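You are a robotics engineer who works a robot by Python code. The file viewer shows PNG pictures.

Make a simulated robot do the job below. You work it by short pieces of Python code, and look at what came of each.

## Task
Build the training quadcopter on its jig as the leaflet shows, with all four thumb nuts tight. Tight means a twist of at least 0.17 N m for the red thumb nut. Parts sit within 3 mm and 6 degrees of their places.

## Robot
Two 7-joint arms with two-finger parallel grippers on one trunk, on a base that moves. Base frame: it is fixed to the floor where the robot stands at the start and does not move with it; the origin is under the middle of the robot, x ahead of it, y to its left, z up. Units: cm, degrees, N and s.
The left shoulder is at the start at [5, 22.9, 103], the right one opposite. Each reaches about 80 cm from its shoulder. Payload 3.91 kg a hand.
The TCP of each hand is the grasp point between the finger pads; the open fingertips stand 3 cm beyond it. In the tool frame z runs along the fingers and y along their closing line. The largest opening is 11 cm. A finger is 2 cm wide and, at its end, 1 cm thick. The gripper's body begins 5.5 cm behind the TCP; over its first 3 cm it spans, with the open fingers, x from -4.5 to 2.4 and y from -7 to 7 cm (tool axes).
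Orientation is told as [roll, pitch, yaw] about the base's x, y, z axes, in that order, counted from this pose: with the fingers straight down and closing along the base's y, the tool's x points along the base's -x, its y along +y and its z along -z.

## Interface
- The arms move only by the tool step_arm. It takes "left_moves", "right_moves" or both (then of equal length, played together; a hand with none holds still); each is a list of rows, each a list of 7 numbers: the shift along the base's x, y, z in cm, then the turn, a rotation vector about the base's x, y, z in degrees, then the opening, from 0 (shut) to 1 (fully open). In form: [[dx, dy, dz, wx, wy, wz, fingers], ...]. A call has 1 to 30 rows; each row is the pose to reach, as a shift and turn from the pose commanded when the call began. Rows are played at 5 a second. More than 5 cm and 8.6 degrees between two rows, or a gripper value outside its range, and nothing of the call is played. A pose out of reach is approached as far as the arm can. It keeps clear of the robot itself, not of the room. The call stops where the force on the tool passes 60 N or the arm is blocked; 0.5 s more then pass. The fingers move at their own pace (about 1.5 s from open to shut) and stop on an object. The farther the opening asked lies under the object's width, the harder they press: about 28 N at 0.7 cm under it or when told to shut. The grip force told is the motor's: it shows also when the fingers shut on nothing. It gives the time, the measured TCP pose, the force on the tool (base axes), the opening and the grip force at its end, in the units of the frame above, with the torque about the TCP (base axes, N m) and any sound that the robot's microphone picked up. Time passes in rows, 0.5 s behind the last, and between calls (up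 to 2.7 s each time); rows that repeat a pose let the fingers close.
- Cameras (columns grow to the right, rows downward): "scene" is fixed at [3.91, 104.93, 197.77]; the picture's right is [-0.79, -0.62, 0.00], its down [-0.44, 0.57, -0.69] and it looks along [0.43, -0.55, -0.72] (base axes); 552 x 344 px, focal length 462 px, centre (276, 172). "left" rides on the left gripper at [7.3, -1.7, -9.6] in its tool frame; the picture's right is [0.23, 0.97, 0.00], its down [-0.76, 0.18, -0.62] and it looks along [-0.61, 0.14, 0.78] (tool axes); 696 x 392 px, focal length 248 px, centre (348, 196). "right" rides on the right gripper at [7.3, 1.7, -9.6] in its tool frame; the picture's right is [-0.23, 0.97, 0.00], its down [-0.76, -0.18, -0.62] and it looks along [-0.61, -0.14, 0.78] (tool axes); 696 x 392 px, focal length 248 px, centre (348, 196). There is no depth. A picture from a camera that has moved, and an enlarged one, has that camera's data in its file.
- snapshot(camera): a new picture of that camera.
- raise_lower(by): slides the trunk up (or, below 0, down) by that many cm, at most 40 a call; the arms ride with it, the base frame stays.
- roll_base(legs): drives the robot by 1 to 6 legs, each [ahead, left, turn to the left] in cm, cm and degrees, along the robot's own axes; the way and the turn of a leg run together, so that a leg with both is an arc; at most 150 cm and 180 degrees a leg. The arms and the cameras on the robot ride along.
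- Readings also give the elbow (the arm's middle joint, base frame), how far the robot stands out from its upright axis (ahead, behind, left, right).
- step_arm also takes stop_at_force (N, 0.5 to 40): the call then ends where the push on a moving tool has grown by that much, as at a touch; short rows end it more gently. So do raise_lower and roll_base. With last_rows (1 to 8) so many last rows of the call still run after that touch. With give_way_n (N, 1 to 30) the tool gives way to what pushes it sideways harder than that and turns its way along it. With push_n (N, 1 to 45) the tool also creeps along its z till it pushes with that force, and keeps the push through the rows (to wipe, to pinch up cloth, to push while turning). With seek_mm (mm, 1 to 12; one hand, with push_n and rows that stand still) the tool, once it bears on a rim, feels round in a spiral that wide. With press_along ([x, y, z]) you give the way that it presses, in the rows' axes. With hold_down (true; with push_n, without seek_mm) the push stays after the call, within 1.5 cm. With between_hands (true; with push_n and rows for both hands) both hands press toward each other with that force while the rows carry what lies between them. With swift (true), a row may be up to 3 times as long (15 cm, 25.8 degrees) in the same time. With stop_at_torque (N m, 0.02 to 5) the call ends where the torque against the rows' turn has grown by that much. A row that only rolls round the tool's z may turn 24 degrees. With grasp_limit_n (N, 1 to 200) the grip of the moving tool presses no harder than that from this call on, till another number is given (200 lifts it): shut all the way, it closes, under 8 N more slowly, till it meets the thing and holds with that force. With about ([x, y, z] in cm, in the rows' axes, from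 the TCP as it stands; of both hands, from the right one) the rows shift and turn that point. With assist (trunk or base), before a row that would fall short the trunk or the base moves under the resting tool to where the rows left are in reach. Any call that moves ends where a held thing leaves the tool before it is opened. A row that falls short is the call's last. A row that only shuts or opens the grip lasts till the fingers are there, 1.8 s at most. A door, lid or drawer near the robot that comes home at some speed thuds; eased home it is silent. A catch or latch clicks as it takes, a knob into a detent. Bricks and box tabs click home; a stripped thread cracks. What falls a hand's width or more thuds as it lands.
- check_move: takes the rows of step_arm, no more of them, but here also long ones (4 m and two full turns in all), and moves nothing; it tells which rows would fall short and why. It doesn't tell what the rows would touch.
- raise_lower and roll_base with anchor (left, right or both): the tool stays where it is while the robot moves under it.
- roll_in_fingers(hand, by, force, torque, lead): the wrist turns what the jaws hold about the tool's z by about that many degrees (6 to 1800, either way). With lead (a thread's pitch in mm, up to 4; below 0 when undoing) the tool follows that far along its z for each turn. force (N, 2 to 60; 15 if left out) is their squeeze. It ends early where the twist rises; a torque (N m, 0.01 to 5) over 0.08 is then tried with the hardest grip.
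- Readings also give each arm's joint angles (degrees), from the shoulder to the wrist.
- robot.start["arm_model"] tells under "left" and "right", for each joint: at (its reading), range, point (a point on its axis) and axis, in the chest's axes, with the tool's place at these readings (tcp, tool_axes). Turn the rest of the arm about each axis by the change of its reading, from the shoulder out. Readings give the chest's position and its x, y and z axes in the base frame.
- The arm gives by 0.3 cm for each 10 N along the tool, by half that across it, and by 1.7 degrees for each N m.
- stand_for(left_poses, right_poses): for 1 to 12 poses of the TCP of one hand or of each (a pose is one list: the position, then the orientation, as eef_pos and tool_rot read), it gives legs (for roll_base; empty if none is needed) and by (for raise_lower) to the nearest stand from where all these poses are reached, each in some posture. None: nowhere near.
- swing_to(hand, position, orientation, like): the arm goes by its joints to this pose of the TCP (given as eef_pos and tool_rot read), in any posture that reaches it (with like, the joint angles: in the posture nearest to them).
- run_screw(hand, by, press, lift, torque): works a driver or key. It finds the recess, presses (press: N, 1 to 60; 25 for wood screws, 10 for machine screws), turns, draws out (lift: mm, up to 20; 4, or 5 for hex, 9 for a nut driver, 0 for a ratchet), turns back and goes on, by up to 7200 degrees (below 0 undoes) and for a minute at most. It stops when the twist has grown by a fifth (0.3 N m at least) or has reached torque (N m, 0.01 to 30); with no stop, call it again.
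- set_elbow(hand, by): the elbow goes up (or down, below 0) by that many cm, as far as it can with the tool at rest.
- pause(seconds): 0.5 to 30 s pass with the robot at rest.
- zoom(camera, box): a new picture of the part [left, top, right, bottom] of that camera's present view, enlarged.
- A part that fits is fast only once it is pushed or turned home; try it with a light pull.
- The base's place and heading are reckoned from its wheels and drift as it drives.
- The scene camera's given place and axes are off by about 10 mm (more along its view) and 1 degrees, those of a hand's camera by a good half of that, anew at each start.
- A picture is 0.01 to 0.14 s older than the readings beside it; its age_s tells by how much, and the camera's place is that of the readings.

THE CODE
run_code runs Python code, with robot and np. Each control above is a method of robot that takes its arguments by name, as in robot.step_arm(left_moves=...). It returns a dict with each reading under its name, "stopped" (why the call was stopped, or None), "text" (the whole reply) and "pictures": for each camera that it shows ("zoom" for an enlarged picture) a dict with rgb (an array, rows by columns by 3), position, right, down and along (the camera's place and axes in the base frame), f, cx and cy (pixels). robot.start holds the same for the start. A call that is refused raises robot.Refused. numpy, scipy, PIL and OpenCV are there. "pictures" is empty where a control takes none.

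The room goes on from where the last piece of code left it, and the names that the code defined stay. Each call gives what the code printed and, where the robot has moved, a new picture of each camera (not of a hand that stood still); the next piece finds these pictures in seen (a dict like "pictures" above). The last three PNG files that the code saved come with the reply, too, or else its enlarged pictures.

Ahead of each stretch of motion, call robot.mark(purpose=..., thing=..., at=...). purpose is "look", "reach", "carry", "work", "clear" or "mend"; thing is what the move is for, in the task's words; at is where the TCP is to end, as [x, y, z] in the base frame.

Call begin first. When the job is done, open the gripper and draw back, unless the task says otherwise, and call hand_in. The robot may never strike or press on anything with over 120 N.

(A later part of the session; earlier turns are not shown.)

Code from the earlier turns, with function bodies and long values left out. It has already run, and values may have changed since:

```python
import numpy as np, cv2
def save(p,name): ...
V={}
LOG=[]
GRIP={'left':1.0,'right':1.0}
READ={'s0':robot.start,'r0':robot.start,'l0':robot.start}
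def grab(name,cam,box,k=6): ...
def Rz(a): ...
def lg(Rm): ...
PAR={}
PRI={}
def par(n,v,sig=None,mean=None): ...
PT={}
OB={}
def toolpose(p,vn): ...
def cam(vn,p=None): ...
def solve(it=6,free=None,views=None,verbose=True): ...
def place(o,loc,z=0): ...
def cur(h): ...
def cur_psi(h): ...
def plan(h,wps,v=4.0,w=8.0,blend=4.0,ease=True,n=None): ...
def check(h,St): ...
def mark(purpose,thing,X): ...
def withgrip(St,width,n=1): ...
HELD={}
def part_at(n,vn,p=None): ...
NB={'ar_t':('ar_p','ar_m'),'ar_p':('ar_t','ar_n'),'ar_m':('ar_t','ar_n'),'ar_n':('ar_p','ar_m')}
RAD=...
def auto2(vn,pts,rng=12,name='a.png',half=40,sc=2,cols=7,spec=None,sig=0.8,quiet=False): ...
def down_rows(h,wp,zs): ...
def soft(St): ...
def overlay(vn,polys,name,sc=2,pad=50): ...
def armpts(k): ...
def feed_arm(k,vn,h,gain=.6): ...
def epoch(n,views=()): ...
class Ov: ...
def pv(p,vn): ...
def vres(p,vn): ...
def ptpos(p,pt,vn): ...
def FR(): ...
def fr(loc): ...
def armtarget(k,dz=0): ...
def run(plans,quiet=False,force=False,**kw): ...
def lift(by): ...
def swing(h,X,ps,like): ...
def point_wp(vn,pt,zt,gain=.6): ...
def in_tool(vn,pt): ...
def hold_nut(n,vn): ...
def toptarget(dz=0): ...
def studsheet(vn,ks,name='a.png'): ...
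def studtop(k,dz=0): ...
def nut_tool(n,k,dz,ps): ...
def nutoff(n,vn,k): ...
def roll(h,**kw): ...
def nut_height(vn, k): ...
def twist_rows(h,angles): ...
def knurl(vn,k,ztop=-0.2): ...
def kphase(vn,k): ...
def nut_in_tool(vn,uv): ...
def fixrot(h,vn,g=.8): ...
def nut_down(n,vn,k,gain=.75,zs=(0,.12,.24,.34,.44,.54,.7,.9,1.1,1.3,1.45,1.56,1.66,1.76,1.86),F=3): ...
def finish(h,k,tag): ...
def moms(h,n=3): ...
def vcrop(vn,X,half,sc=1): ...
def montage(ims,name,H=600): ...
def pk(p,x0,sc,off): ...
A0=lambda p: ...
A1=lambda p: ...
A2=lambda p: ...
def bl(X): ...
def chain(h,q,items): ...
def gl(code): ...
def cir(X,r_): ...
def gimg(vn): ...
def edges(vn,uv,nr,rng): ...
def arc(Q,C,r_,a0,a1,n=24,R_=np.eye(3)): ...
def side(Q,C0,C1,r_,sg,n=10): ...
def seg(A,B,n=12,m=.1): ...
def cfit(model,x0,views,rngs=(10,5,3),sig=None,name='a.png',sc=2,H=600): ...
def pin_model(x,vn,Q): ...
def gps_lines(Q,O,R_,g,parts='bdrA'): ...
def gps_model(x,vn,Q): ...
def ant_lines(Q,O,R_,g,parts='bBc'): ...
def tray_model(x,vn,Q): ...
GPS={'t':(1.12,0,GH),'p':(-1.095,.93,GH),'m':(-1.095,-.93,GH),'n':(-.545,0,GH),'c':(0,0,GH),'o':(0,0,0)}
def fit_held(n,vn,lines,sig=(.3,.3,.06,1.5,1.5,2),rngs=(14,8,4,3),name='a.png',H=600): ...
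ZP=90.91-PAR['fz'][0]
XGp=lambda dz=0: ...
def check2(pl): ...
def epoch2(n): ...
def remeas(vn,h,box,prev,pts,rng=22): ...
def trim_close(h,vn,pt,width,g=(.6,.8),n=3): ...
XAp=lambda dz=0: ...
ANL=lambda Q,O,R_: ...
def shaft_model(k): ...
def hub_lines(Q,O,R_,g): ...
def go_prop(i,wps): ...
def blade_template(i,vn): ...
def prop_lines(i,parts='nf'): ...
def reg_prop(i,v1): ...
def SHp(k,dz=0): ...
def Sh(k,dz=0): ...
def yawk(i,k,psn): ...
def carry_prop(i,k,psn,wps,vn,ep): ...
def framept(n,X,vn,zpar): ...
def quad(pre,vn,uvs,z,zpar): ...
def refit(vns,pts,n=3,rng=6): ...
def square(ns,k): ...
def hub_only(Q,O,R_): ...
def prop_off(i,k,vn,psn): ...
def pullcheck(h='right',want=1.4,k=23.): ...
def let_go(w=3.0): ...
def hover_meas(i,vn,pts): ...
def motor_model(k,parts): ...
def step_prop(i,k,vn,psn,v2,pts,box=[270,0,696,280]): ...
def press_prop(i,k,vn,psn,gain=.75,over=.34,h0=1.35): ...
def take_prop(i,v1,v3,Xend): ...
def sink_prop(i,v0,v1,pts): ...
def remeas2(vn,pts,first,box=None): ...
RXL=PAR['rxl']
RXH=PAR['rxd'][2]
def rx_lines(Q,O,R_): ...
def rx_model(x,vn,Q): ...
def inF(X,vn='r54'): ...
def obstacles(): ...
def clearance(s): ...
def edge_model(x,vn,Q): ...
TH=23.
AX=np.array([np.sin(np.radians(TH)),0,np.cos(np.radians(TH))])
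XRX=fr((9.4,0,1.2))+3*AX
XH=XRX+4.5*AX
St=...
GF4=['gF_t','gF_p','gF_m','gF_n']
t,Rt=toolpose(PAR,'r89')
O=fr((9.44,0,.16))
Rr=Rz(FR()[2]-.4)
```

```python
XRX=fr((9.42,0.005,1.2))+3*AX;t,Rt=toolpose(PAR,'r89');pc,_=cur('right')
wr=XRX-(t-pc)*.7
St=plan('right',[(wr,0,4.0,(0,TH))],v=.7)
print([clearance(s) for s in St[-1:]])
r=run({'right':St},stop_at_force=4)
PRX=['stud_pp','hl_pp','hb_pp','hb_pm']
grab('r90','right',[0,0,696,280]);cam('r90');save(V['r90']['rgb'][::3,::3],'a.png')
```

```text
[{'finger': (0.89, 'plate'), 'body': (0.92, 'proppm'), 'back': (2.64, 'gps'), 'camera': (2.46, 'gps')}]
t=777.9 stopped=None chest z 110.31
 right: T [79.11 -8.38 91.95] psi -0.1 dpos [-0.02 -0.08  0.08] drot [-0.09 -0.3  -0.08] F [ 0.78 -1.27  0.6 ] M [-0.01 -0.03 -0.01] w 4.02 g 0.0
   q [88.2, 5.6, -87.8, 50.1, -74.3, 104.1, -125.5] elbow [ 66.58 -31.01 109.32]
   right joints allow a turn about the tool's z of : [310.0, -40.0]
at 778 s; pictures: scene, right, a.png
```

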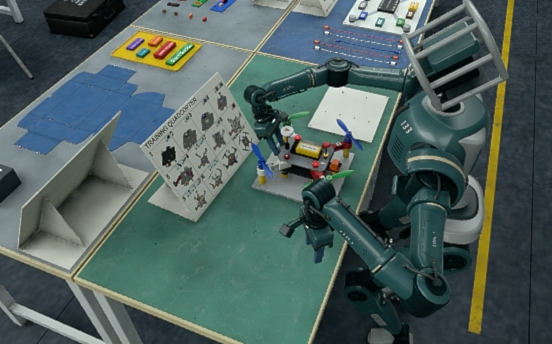

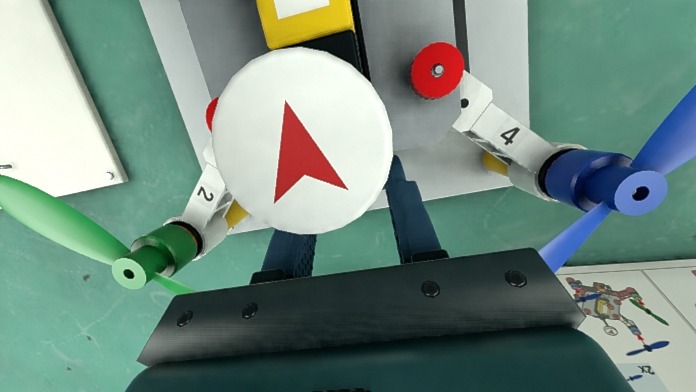

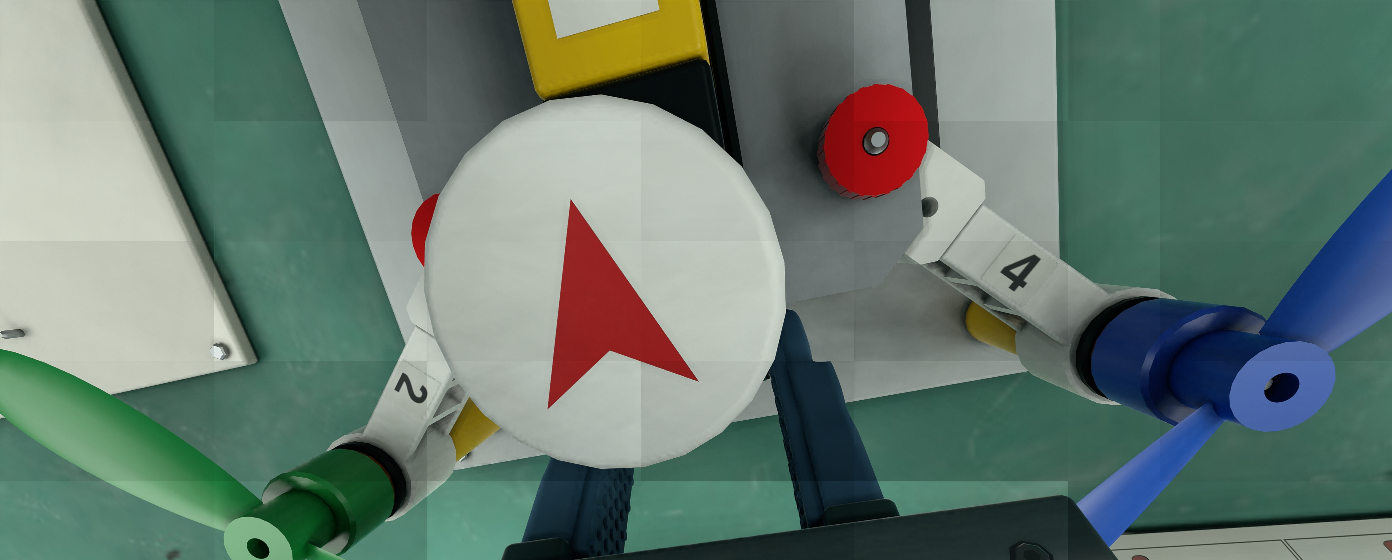

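```python
PRX=['stud_pp','hb_pp','hb_pm','lbb_2','lbb_3']
def tipmeas(vn,prev=None):
    if vn not in V: grab(vn,'right',[90,0,696,290])
    cam(vn);auto2(vn,PRX[:3],rng=24,name=None,quiet=True);solve(2,verbose=0);auto2(vn,PRX,rng=7,name=None,quiet=True);solve(2,verbose=0)
    auto2(vn,PRX+GF4,rng=10,name='b.png',cols=9);solve(3)
    t,Rt=toolpose(PAR,vn);tip=inF(t+3*Rt[:,2],vn);print('tip in frame',tip,'tool-cmd',t-cur('right')[0],lg(Rt@cur('right')[1].T),clearance(np.r_[t,0,0,TH,GRIP['right']]));return tip
tip0=tipmeas('r90')
```

```text
stud_pp r0.15 s16 [-0.4,-0.1] | hb_pp r0.29 s17 [0.1,-0.0] | hb_pm r0.29 s23 [-0.2,0.1] | lbb_2 r0.00 s13 [0.2,-0.3] | lbb_3 r0.00 s9 [0.1,0.2] | gF_t r0.00 s19 [-1.6,2.1] | gF_p r0.00 s19 [-1.9,7.5] | gF_m r0.00 s20 [2.5,7.5] | gF_n r0.00 s20 [-0.7,6.3]
r88 10 rms 0.12 []
r89 10 rms 0.70 []
r90 9 rms 0.36 []
tip in frame [ 9.43 -0.05  1.07] tool-cmd [ 0.03 -0.14 -0.01] [-0.01 -0.23 -0.17] {'finger': (0.93, 'plate'), 'body': (0.91, 'proppm'), 'back': (2.64, 'gps'), 'camera': (2.45, 'gps')}
at 778 s; pictures: b.png
```

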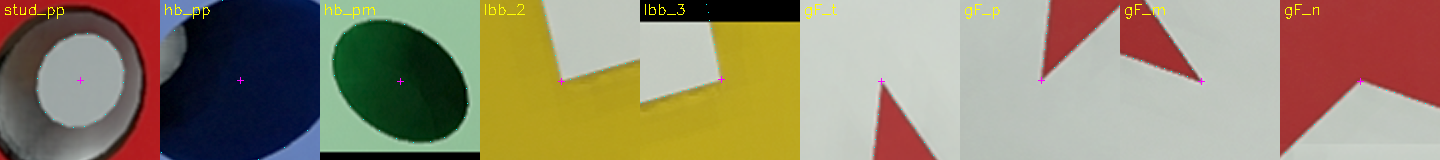

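```python
pc,_=cur('right');w=pc+[0,.03,.2]
r=run({'right':np.vstack([plan('right',[(w,None,x)],n=1) for x in(3.6,3.6,2.2,2.2,2.2)])})
tip1=tipmeas('r91')
```

```text
t=779.3 stopped=None chest z 110.3
 right: T [79.16 -8.33 92.08] psi -0.1 dpos [ 0.04 -0.07  0.01] drot [-0.09 -0.3  -0.08] F [-0.06 -0.92 -0.2 ] M [ 0.   -0.02  0.02] w 2.87 g 27.2
   q [88.4, 5.5, -87.7, 50.1, -74.2, 104.3, -125.3] elbow [ 66.4  -30.78 109.51]
   left_mean force : [0.32, -0.13, 0.05]
   right_mean force : [0.1, -0.17, 0.04]
   right joints allow a turn about the tool's z of : [310.0, -40.0]
stud_pp r0.15 s16 [-0.3,-0.1] | hb_pp r0.29 s17 [-0.2,-0.2] | hb_pm r0.29 s22 [-0.1,0.2] | lbb_2 r0.00 s15 [0.1,-0.2] | lbb_3 r0.00 s10 [0.1,0.2] | gF_t r0.00 s19 [0.3,1.2] | gF_p r0.00 s19 [0.5,1.3] | gF_m r0.00 s20 [1.0,1.8] | gF_n r0.00 s19 [0.2,1.4]
r89 10 rms 0.72 []
r90 9 rms 0.27 []
r91 9 rms 0.26 []
tip in frame [9.41 0.03 1.32] tool-cmd [ 0.01 -0.1   0.03] [-0.03 -0.24 -0.16] {'finger': (0.81, 'plate'), 'body': (1.15, 'proppm'), 'back': (2.86, 'gps'), 'camera': (2.69, 'gps')}
at 779 s; pictures: scene, right, b.png
```

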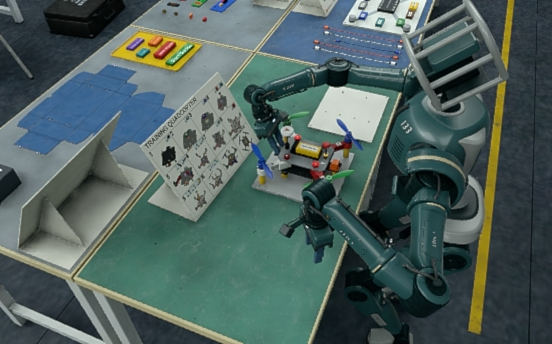

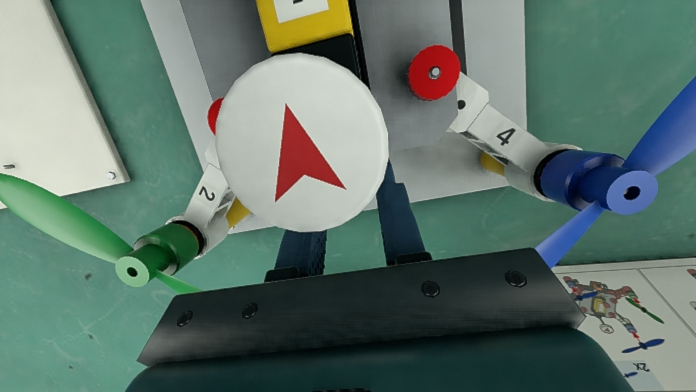

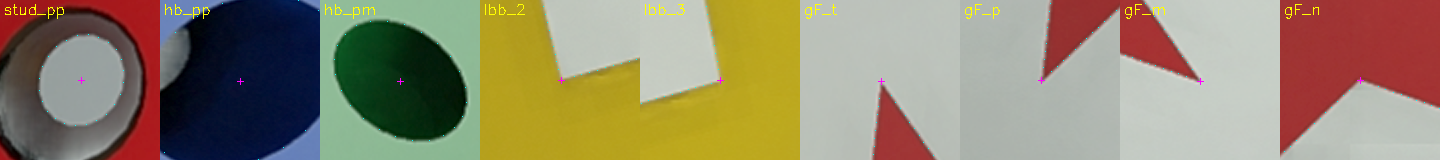

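```python
pc,_=cur('right');mark('mend','receiver',pc-[0,0,.15]);PC_RX=pc.copy()
r=run({'right':down_rows('right',(pc,),(.1,.22,.34,.45,.52,.52,.52))},stop_at_force=11)
tip2=tipmeas('r92');print(tip2-tip1)
```

```text
t=780.9 stopped=None chest z 110.1
 right: T [79.1  -8.39 92.11] psi -0.1 dpos [-0.02 -0.13  0.56] drot [-0.   -0.2  -0.12] F [-3.3  -1.34  8.9 ] M [-0.03  0.1   0.03] w 2.87 g 27.8
   q [88.3, 5.2, -87.8, 49.4, -74.3, 104.4, -125.8] elbow [ 66.48 -30.83 109.38]
   left_mean force : [-0.47, -0.34, -0.23]
   right_mean force : [-2.19, -2.56, 8.08]
   right joints allow a turn about the tool's z of : [310.0, -40.0]
   heard : snap
stud_pp r0.15 s16 [-0.3,-0.1] | hb_pp r0.29 s18 [0.1,0.1] | hb_pm r0.29 s22 [-0.0,0.1] | lbb_2 r0.00 s15 [-0.0,-0.1] | lbb_3 r0.00 s10 [-0.0,0.2] | gF_t r0.00 s19 [-0.1,0.6] | gF_p r0.00 s20 [0.1,0.6] | gF_m r0.00 s19 [0.5,1.1] | gF_n r0.00 s19 [-0.2,0.7]
r90 9 rms 0.23 []
r91 9 rms 0.23 []
r92 9 rms 0.22 []
tip in frame [ 9.39 -0.01  1.2 ] tool-cmd [-0.01 -0.13  0.43] [-0.04 -0.13 -0.09] {'finger': (0.84, 'plate'), 'body': (1.03, 'proppm'), 'back': (2.74, 'gps'), 'camera': (2.57, 'gps')}
[-0.02 -0.03 -0.12]
at 781 s; pictures: scene, b.png
```

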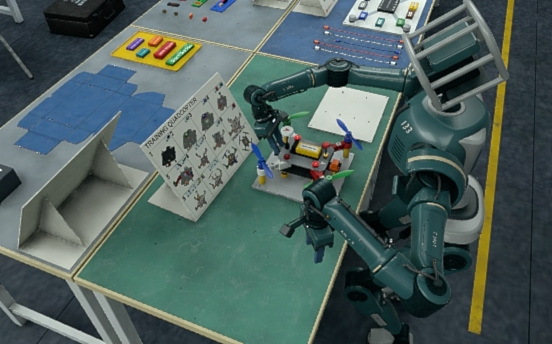

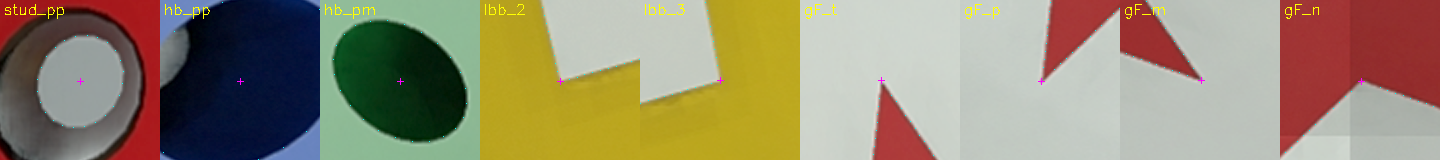

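```python
f=LOG[-1]['right_mean force'][2];dz=(f-.5)/26;z0=LOG[-1]['right_eef_pos'][2]
for it in range(5):
    pc,_=cur('right');zs=(-.5*dz,-.85*dz,-dz,-dz,-dz) if it==0 else (-dz,)*3
    r=run({'right':down_rows('right',(pc,),zs)},quiet=True);f=r['right_mean force'][2]
    print('dz %.3f'%dz,r['right_mean force'],'rise %.2f'%(r['right_eef_pos'][2]-z0),'chest',r['chest position'][2],'heard',r.get('heard'))
    if f<-.8 or r.get('heard'): break
    dz=min(.1,(f+1.2)/36)
```

```text
dz 0.292 [-2.35, -1.79, 2.6] rise 0.00 chest 110.09 heard None
dz 0.100 [-2.35, -1.85, 0.13] rise 0.00 chest 110.06 heard None
dz 0.037 [-1.62, -1.8, 0.15] rise 0.00 chest 110.07 heard None
dz 0.037 [-1.78, -1.97, -0.36] rise 0.00 chest 110.06 heard None
dz 0.023 [-1.1, -0.06, 0.64] rise 0.09 chest 110.07 heard pop
at 785 s; pictures: scene
```

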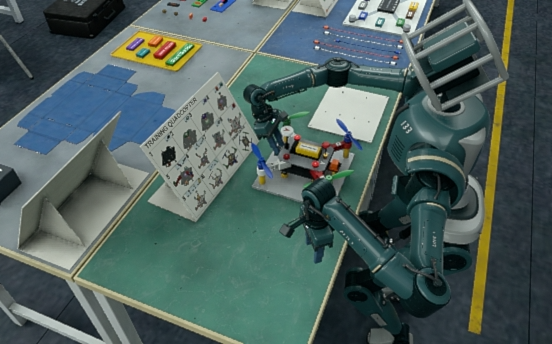

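```python
pc,_=cur('right');print(pc-PC_RX)
r=run({'right':down_rows('right',(pc+[-.04,-.02,0],),(.12,.26,.4,.5,.56,.56,.56))},stop_at_force=13)
tip3=tipmeas('r93');print(tip3-tip1,tip3-tip2)
```

```text
[ 0.    0.   -0.03]
t=786.4 stopped=None chest z 110.07
 right: T [79.24 -8.24 92.09] psi -0.2 dpos [0.16 0.05 0.61] drot [-0.   -0.3  -0.22] F [ 2.8  -1.12  8.6 ] M [-0.05  0.07  0.01] w 2.87 g 27.3
   q [88.3, 5.4, -87.7, 49.7, -74.4, 104.2, -125.5] elbow [ 66.41 -30.77 109.37]
   left_mean force : [-0.26, -0.04, 0.38]
   right_mean force : [3.23, -0.15, 8.59]
   right joints allow a turn about the tool's z of : [310.0, -40.0]
   heard : snap
stud_pp r0.15 s16 [-0.0,-0.1] | hb_pp r0.29 s17 [-0.0,-0.0] | hb_pm r0.29 s23 [0.2,0.2] | lbb_2 r0.00 s14 [-0.1,-0.1] | lbb_3 r0.00 s10 [-0.0,0.1] | gF_t r0.00 s19 [0.2,1.4] | gF_p r0.00 s18 [0.5,1.1] | gF_m r0.00 s20 [0.8,1.7] | gF_n r0.00 s19 [-0.0,1.3]
r91 9 rms 0.21 []
r92 9 rms 0.20 []
r93 9 rms 0.23 []
tip in frame [ 9.38 -0.01  1.2 ] tool-cmd [ 0.02 -0.11  0.51] [-0.01 -0.29 -0.27] {'finger': (0.83, 'plate'), 'body': (1.04, 'proppm'), 'back': (2.74, 'gps'), 'camera': (2.58, 'gps')}
[-0.02 -0.03 -0.11] [-0. -0.  0.]
at 786 s; pictures: scene, b.png
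```

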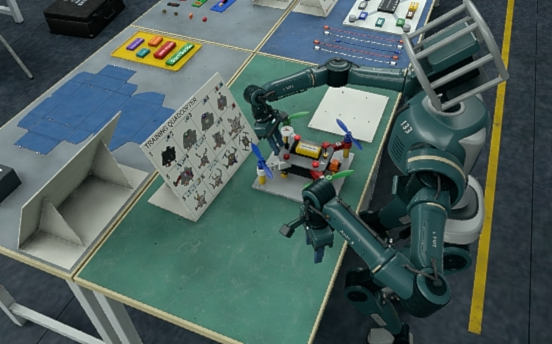

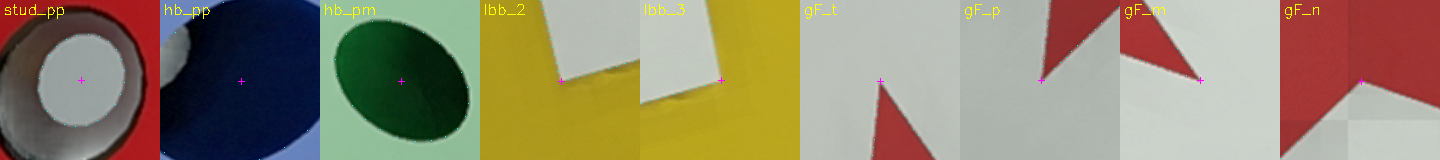

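```python
pc,_=cur('right');mark('clear','receiver',XH)
St=down_rows('right',(pc+[.02,0,0],),(-.15,-.27,-.27));St=withgrip(St,3.9,2)
r=run({'right':St});print('heard',r.get('heard'))
tip4=tipmeas('r94')
```

```text
t=787.7 stopped=None chest z 110.06
 right: T [79.11 -8.24 91.79] psi -0.2 dpos [-0.    0.04  0.04] drot [-0.18 -0.2  -0.14] F [-0.44 -0.08  0.7 ] M [ 0.03 -0.01  0.01] w 3.88 g 0.0
   q [88.1, 5.2, -87.8, 49.6, -74.4, 104.1, -125.5] elbow [ 66.64 -30.78 109.42]
   left_mean force : [0.02, -0.08, -0.17]
   right_mean force : [0.54, -0.31, 1.18]
   right joints allow a turn about the tool's z of : [310.0, -40.0]
heard None
stud_pp r0.15 s16 [-0.1,-0.1] | hb_pp r0.29 s17 [0.1,-0.1] | hb_pm r0.29 s22 [-0.0,0.2] | lbb_2 r0.00 s15 [0.1,-0.1] | lbb_3 r0.00 s10 [0.1,0.2] | gF_t r0.00 s19 [-0.2,0.3] | gF_p r0.00 s19 [-0.0,0.7] | gF_m r0.00 s21 [0.8,1.3] | gF_n r0.00 s20 [-0.3,0.7]
r92 9 rms 0.19 []
r93 9 rms 0.22 []
r94 9 rms 0.31 []
tip in frame [9.34 0.11 0.99] tool-cmd [-0.03  0.01  0.02] [-0.1  -0.18 -0.22] {'finger': (0.88, 'plate'), 'body': (0.82, 'proppp'), 'back': (2.53, 'gps'), 'camera': (2.36, 'gps')}
at 788 s; pictures: scene, right, b.png
```

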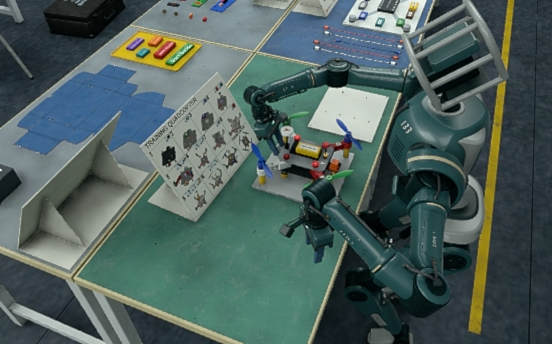

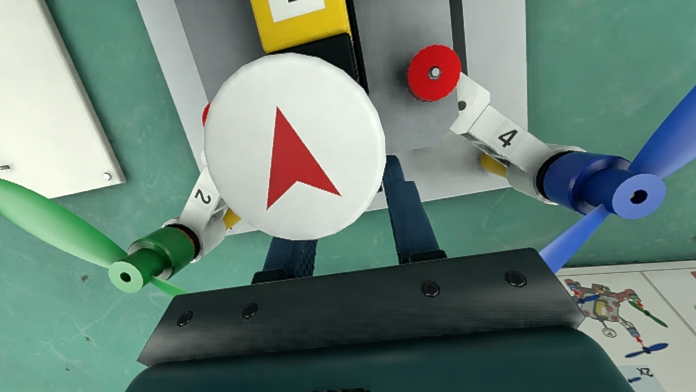

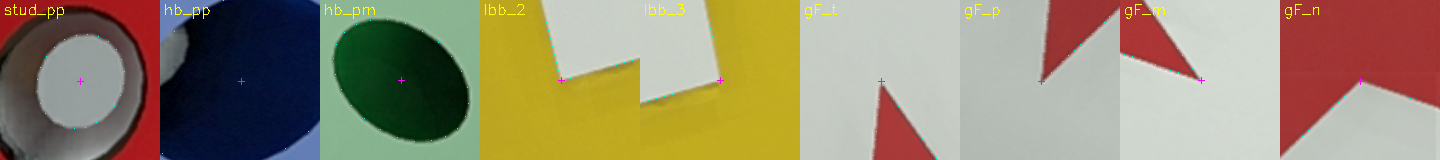

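```python
p,_=cur('right');XE=np.array([76,-33,107.])
St=plan('right',[(p+4.8*AX,0,4.0,(0,TH)),([81.6,-8.6,104],0,4.0,(0,12)),(XE,0,6.0,(0,0))],v=2.5,w=8,blend=2)
print(min(min(v[0] for v in clearance(s).values()) for s in St[2:]),len(St))
mark('clear','receiver',XE)
r=run({'right':St});print('heard',r.get('heard'))
epoch2('p');grab('r95','right',[330,0,696,260]);cam('r95');save(V['r95']['rgb'][::2,::2],'c.png')
grab('s5','scene',[235,95,385,225]);save(V['s5']['rgb'],'a.png')
```

```text
2.44 17
t=791.8 stopped=None chest z 110.22
 right: T [ 76.14 -33.03 107.25] psi -0.1 dpos [ 0.14 -0.03  0.25] drot [ 0.1  -0.2  -0.12] F [ 0.42 -0.33 -0.6 ] M [ 0.04 -0.02 -0.03] w 5.99 g 0.0
   q [109.8, 53.3, -87.5, 96.9, -75.7, 106.4, -126.5] elbow [ 57.45 -54.71 117.25]
   right joints allow a turn about the tool's z of : [300.0, -40.0]
heard None
at 792 s; pictures: scene, right, c.png, a.png
```

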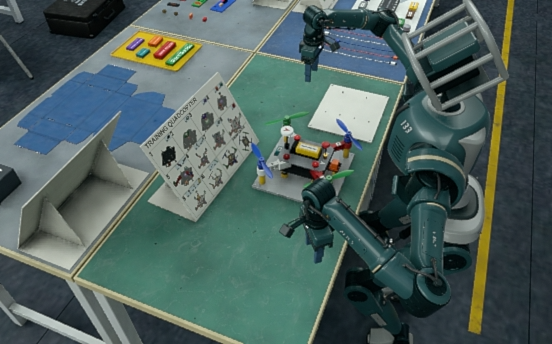

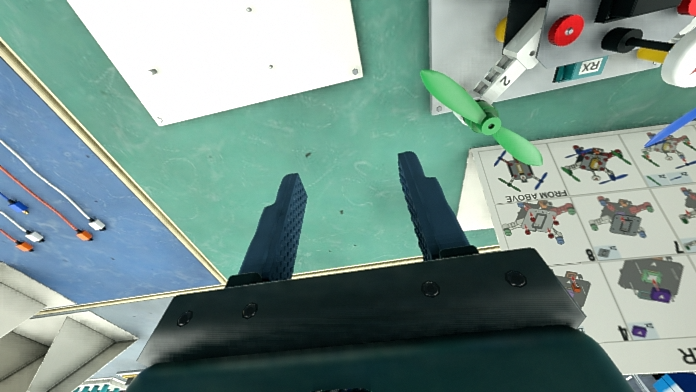

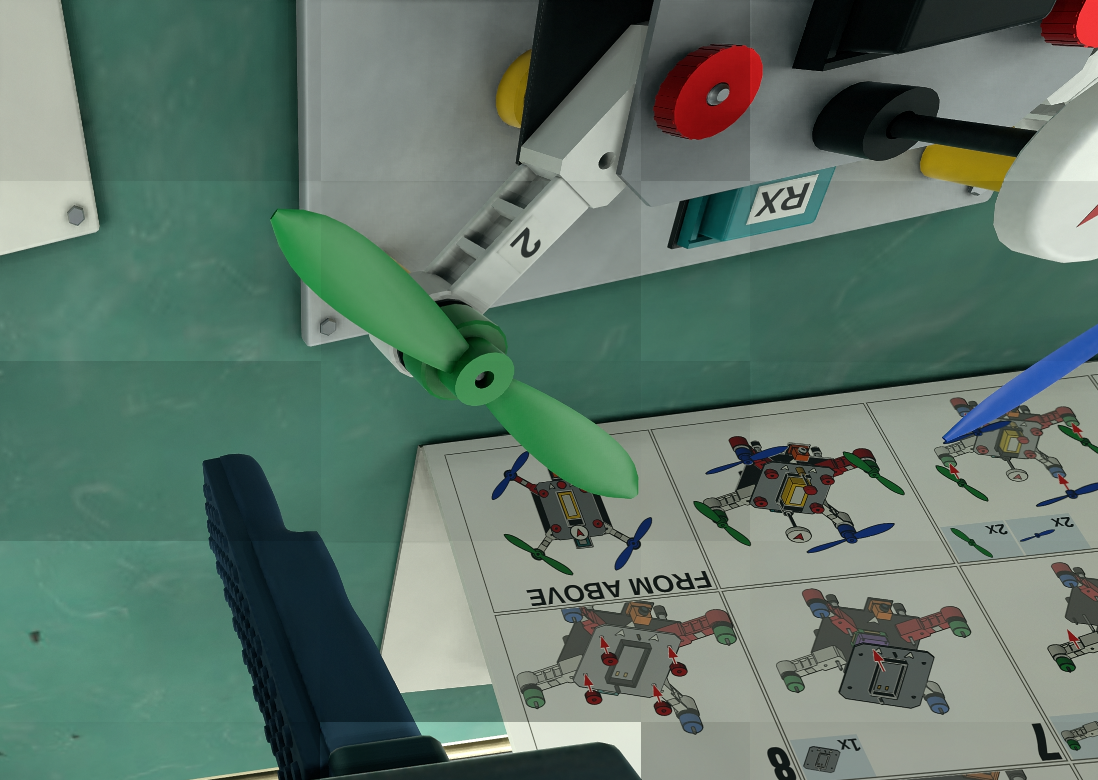

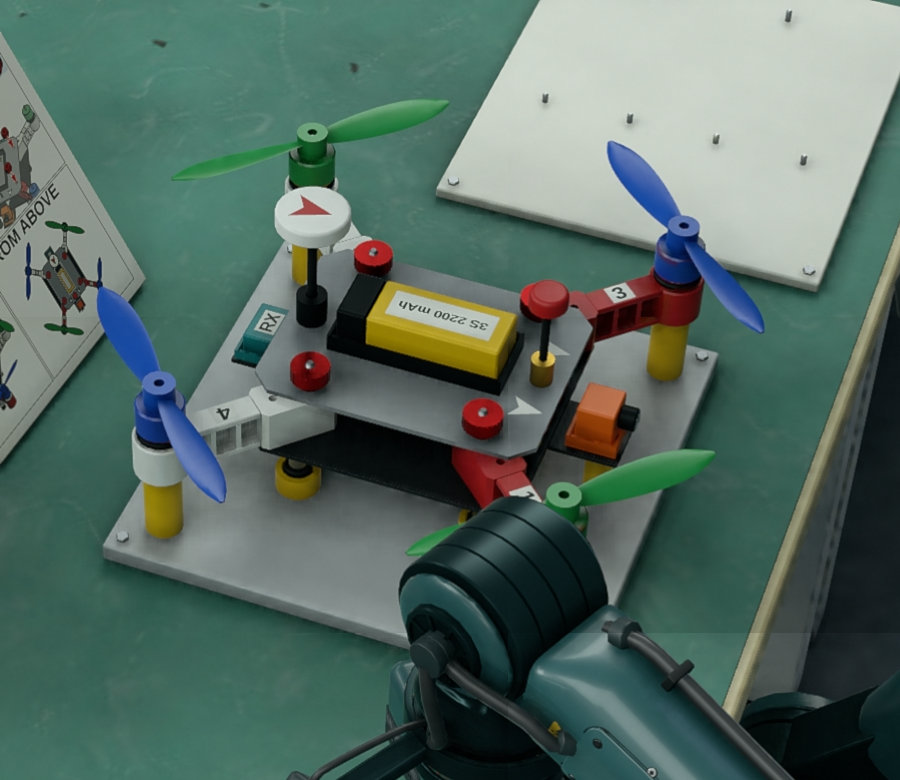

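```python
PRI['df_p']=(PAR['df_o'].copy(),np.array([.08,.08,.3]))
remeas2('r95',['stud_pm','hl_pm','hb_pm'],['stud_pm','hb_pm'])
def rxz(x,vn,Q):
    F=pv(PAR,vn)['frame'];return rx_lines(Q,place(F,(x[0],.01,x[1]),PAR['fz'][0]),Rz(F[2]+x[2]))
print('now');cfit(rxz,[9.44,.05,0],['r95'],rngs=(10,5,3),name='a.png',H=300)
print('before');cfit(rxz,[9.44,.1,0],['r80'],rngs=(10,5,3),name=None)
print([(r_['t'],r_['heard']) for r_ in LOG if r_.get('heard')])
for n in HELD:
    vs=[vn for vn in OB if any(k.startswith(f'T:{n}_') for k in OB[vn])]
    if vs and n[:3] not in('nut',):
        for vn in vs[-2:]:
            p,B=part_at(n,vn);print(n,vn,READ[vn]['t'] if vn in READ else '',inF(p,vn),lg(B).round(1),READ[vn][V[vn]['cam']+'_wrist_force'] if vn in READ else '')
print([(k,PAR[k]) for k in PAR if k.startswith(('esc','fc','stk'))])
for j,r_ in enumerate(LOG[:27]):
    print(j,r_['t'],(r_['stopped'] or '')[:20],[(h[0],r_[h+'_eef_pos'][2],r_[h+'_width'],r_[h+'_wrist_force'][2]) for h in('left','right') if h+'_eef_pos' in r_])
```

```text
stud_pm r0.15 s16 [-7.6,9.9] | hb_pm r0.29 s17 [-3.4,6.8]
stud_pm r0.15 s16 [-0.1,0.1] | hl_pm r0.24 s14 [-0.3,-0.2] | hb_pm r0.29 s17 [0.1,0.1]
r93 9 rms 0.22 []
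r94 9 rms 0.31 []
r95 3 rms 0.15 []
now
fit [9.423, 0.058, -0.738] median px 0.28 n 40
before
fit [9.423, 0.172, -0.533] median px 0.42 n 40
[(63.1, 'snap'), (77.1, 'snap'), (79.1, 'pop'), (669.2, 'snap'), (678.1, 'snap'), (695.0, 'snap'), (695.9, 'pop'), (699.1, 'snap'), (714.3, 'snap'), (732.4, 'snap'), (749.8, 'snap'), (764.8, 'snap'), (780.9, 'snap'), (784.8, 'pop'), (786.4, 'snap')]
esc r7 18.3 [ 0.15 -0.02  3.45] [-0.4  0.2  0.1] [0.0, -0.6, 0.2]
esc r8 21.2 [ 0.02 -0.06  0.89] [ 0.2 -0.   0.2] [-0.2, 1.6, 2.3]
ocam r10 31.1 [ 32.81 -20.45  -6.06] [ -0.1   0.1 -84. ] [0.4, -0.1, 0.9]
fc l5 52.6 [ 0.05 -0.08  4.03] [-0.1 -0.1  0.1] [0.2, 0.2, -0.8]
fc l6 55.1 [-0.02  0.05  2.09] [-0.1 -0.1  0.4] [-0.2, -1.2, 1.2]
rxb l9 74.9 [ 9.53 -0.17  1.1 ] [0.2 0.1 0.4] [1.0, -0.1, 0.3]
rxb l10 77.1 [ 9.44  0.02 -0.01] [0.  0.1 0.3] [-1.3, -1.8, 3.7]
arm1 r16 90.2 [-5.04  5.    7.55] [  0.4   0.1 135.3] [-0.1, 0.4, -1.1]
arm1 r17 94.1 [-5.01  5.    2.6 ] [  0.2  -0.1 135.4] [-1.0, 0.1, 5.0]
arm3 l13 100.8 [-5.02 -4.97  7.59] [  -0.4    0.  -134.9] [-0.3, 0.4, -1.6]
arm3 l14 104.8 [-5.02 -5.05  2.6 ] [  -0.2    0.  -134.7] [-0.7, 0.1, 2.3]
arm4 r20 115.8 [4.9  5.18 7.52] [ 0.1 -0.3 45.5] [-0.5, 0.3, -0.5]
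arm4 r21 119.8 [5.   4.95 2.59] [ 0.   0.2 45.4] [-0.1, 2.7, 4.1]
arm2 r26 142.6 [ 5.03 -4.99  7.66] [  0.1  -0.2 -44.8] [0.8, 0.9, -0.6]
arm2 r27 146.4 [ 4.95 -5.03  2.61] [ -0.1   0.1 -45.1] [0.8, -1.0, 4.2]
top l19 175.8 [-0.08  0.02  4.95] [ 0.  -0.  -0.4] [-0.5, 0.1, -1.2]
top l20 178.4 [0.   0.04 2.9 ] [-0.1  0.   0.1] [0.9, -1.0, 1.4]
bat l55 669.2 [0.07 0.03 2.89] [ 0.1  0.  -0.4] [1.3, 0.8, 12.8]
bat l56 670.3 [0.07 0.03 2.89] [ 0.1  0.  -0.4] [2.8, -2.0, -4.7]
[('stk', array([1.8 , 2.28])), ('esc', array([ 97.12, -38.53,  10.48])), ('fc', array([69.49, 26.26, -1.93]))]
0 2.8  [('l', 110.95, 10.99, -0.4), ('r', 115.7, 10.98, -0.2)]
1 6.9  [('l', 110.93, 10.99, 0.9), ('r', 90.78, 6.59, -1.1)]
2 9.7  [('l', 110.8, 10.99, -0.2), ('r', 85.22, 6.59, -0.7)]
3 10.7  [('l', 110.8, 10.99, -0.5), ('r', 85.23, 4.97, -0.1)]
4 15.0  [('l', 110.81, 10.99, 0.4), ('r', 95.91, 4.97, -0.3)]
5 16.5  [('l', 110.8, 10.99, -0.3), ('r', 93.68, 4.97, 0.0)]
6 17.3  [('l', 110.81, 10.99, -0.5), ('r', 93.82, 4.97, -0.6)]
7 18.3  [('l', 110.8, 10.99, -0.5), ('r', 93.83, 4.97, 0.2)]
8 21.2  [('l', 110.8, 10.99, 0.7), ('r', 91.29, 4.97, 2.3)]
9 21.7  [('l', 110.8, 10.99, -1.1), ('r', 91.16, 6.18, 0.3)]
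10 27.3  [('l', 110.81, 10.99, 0.6), ('r', 91.57, 4.18, 1.2)]
11 30.0  [('l', 110.8, 10.99, -0.2), ('r', 86.06, 4.18, -0.2)]
12 31.1  [('l', 110.8, 10.99, 0.8), ('r', 86.07, 2.29, 0.9)]
13 37.3  [('l', 110.8, 10.99, 0.6), ('r', 99.92, 2.29, 0.0)]
14 39.4  [('l', 110.92, 10.99, -0.3), ('r', 99.95, 2.29, -0.5)]
15 44.0  [('l', 93.94, 10.99, -1.1), ('r', 99.97, 2.29, -0.3)]
16 48.0  [('l', 85.31, 6.19, 0.1), ('r', 99.96, 2.29, -0.2)]
17 48.9  [('l', 85.29, 4.51, -0.2), ('r', 99.96, 2.29, 0.1)]
18 52.6  [('l', 94.17, 4.51, -0.8), ('r', 99.96, 2.29, -0.4)]
19 55.1  [('l', 92.19, 4.51, 1.2), ('r', 99.96, 2.29, -0.3)]
20 55.6  [('l', 92.07, 5.76, 0.0), ('r', 99.95, 2.29, -0.8)]
21 60.7  [('l', 90.47, 4.62, -0.9), ('r', 93.32, 2.29, 1.0)]
22 63.1  [('l', 90.47, 4.62, 0.7), ('r', 92.18, 2.29, 4.7)]
23 63.8  [('l', 90.46, 4.62, 1.0), ('r', 92.19, 2.29, -2.1)]
24 64.4  [('l', 90.47, 4.62, -0.8), ('r', 92.4, 3.5, -0.1)]
25 67.2  [('l', 85.82, 4.62, 0.8), ('r', 93.79, 0.41, -0.8)]
26 69.0  [('l', 85.82, 4.62, -0.3), ('r', 93.02, 0.46, 8.9)]
at 792 s; pictures: b.png, a.png
```

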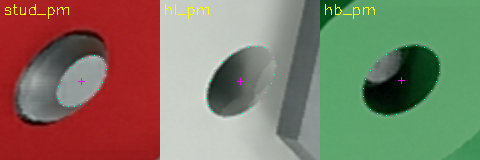

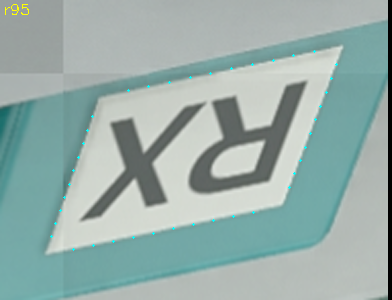

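Request:
hand_in()

```text
Handed in.
```

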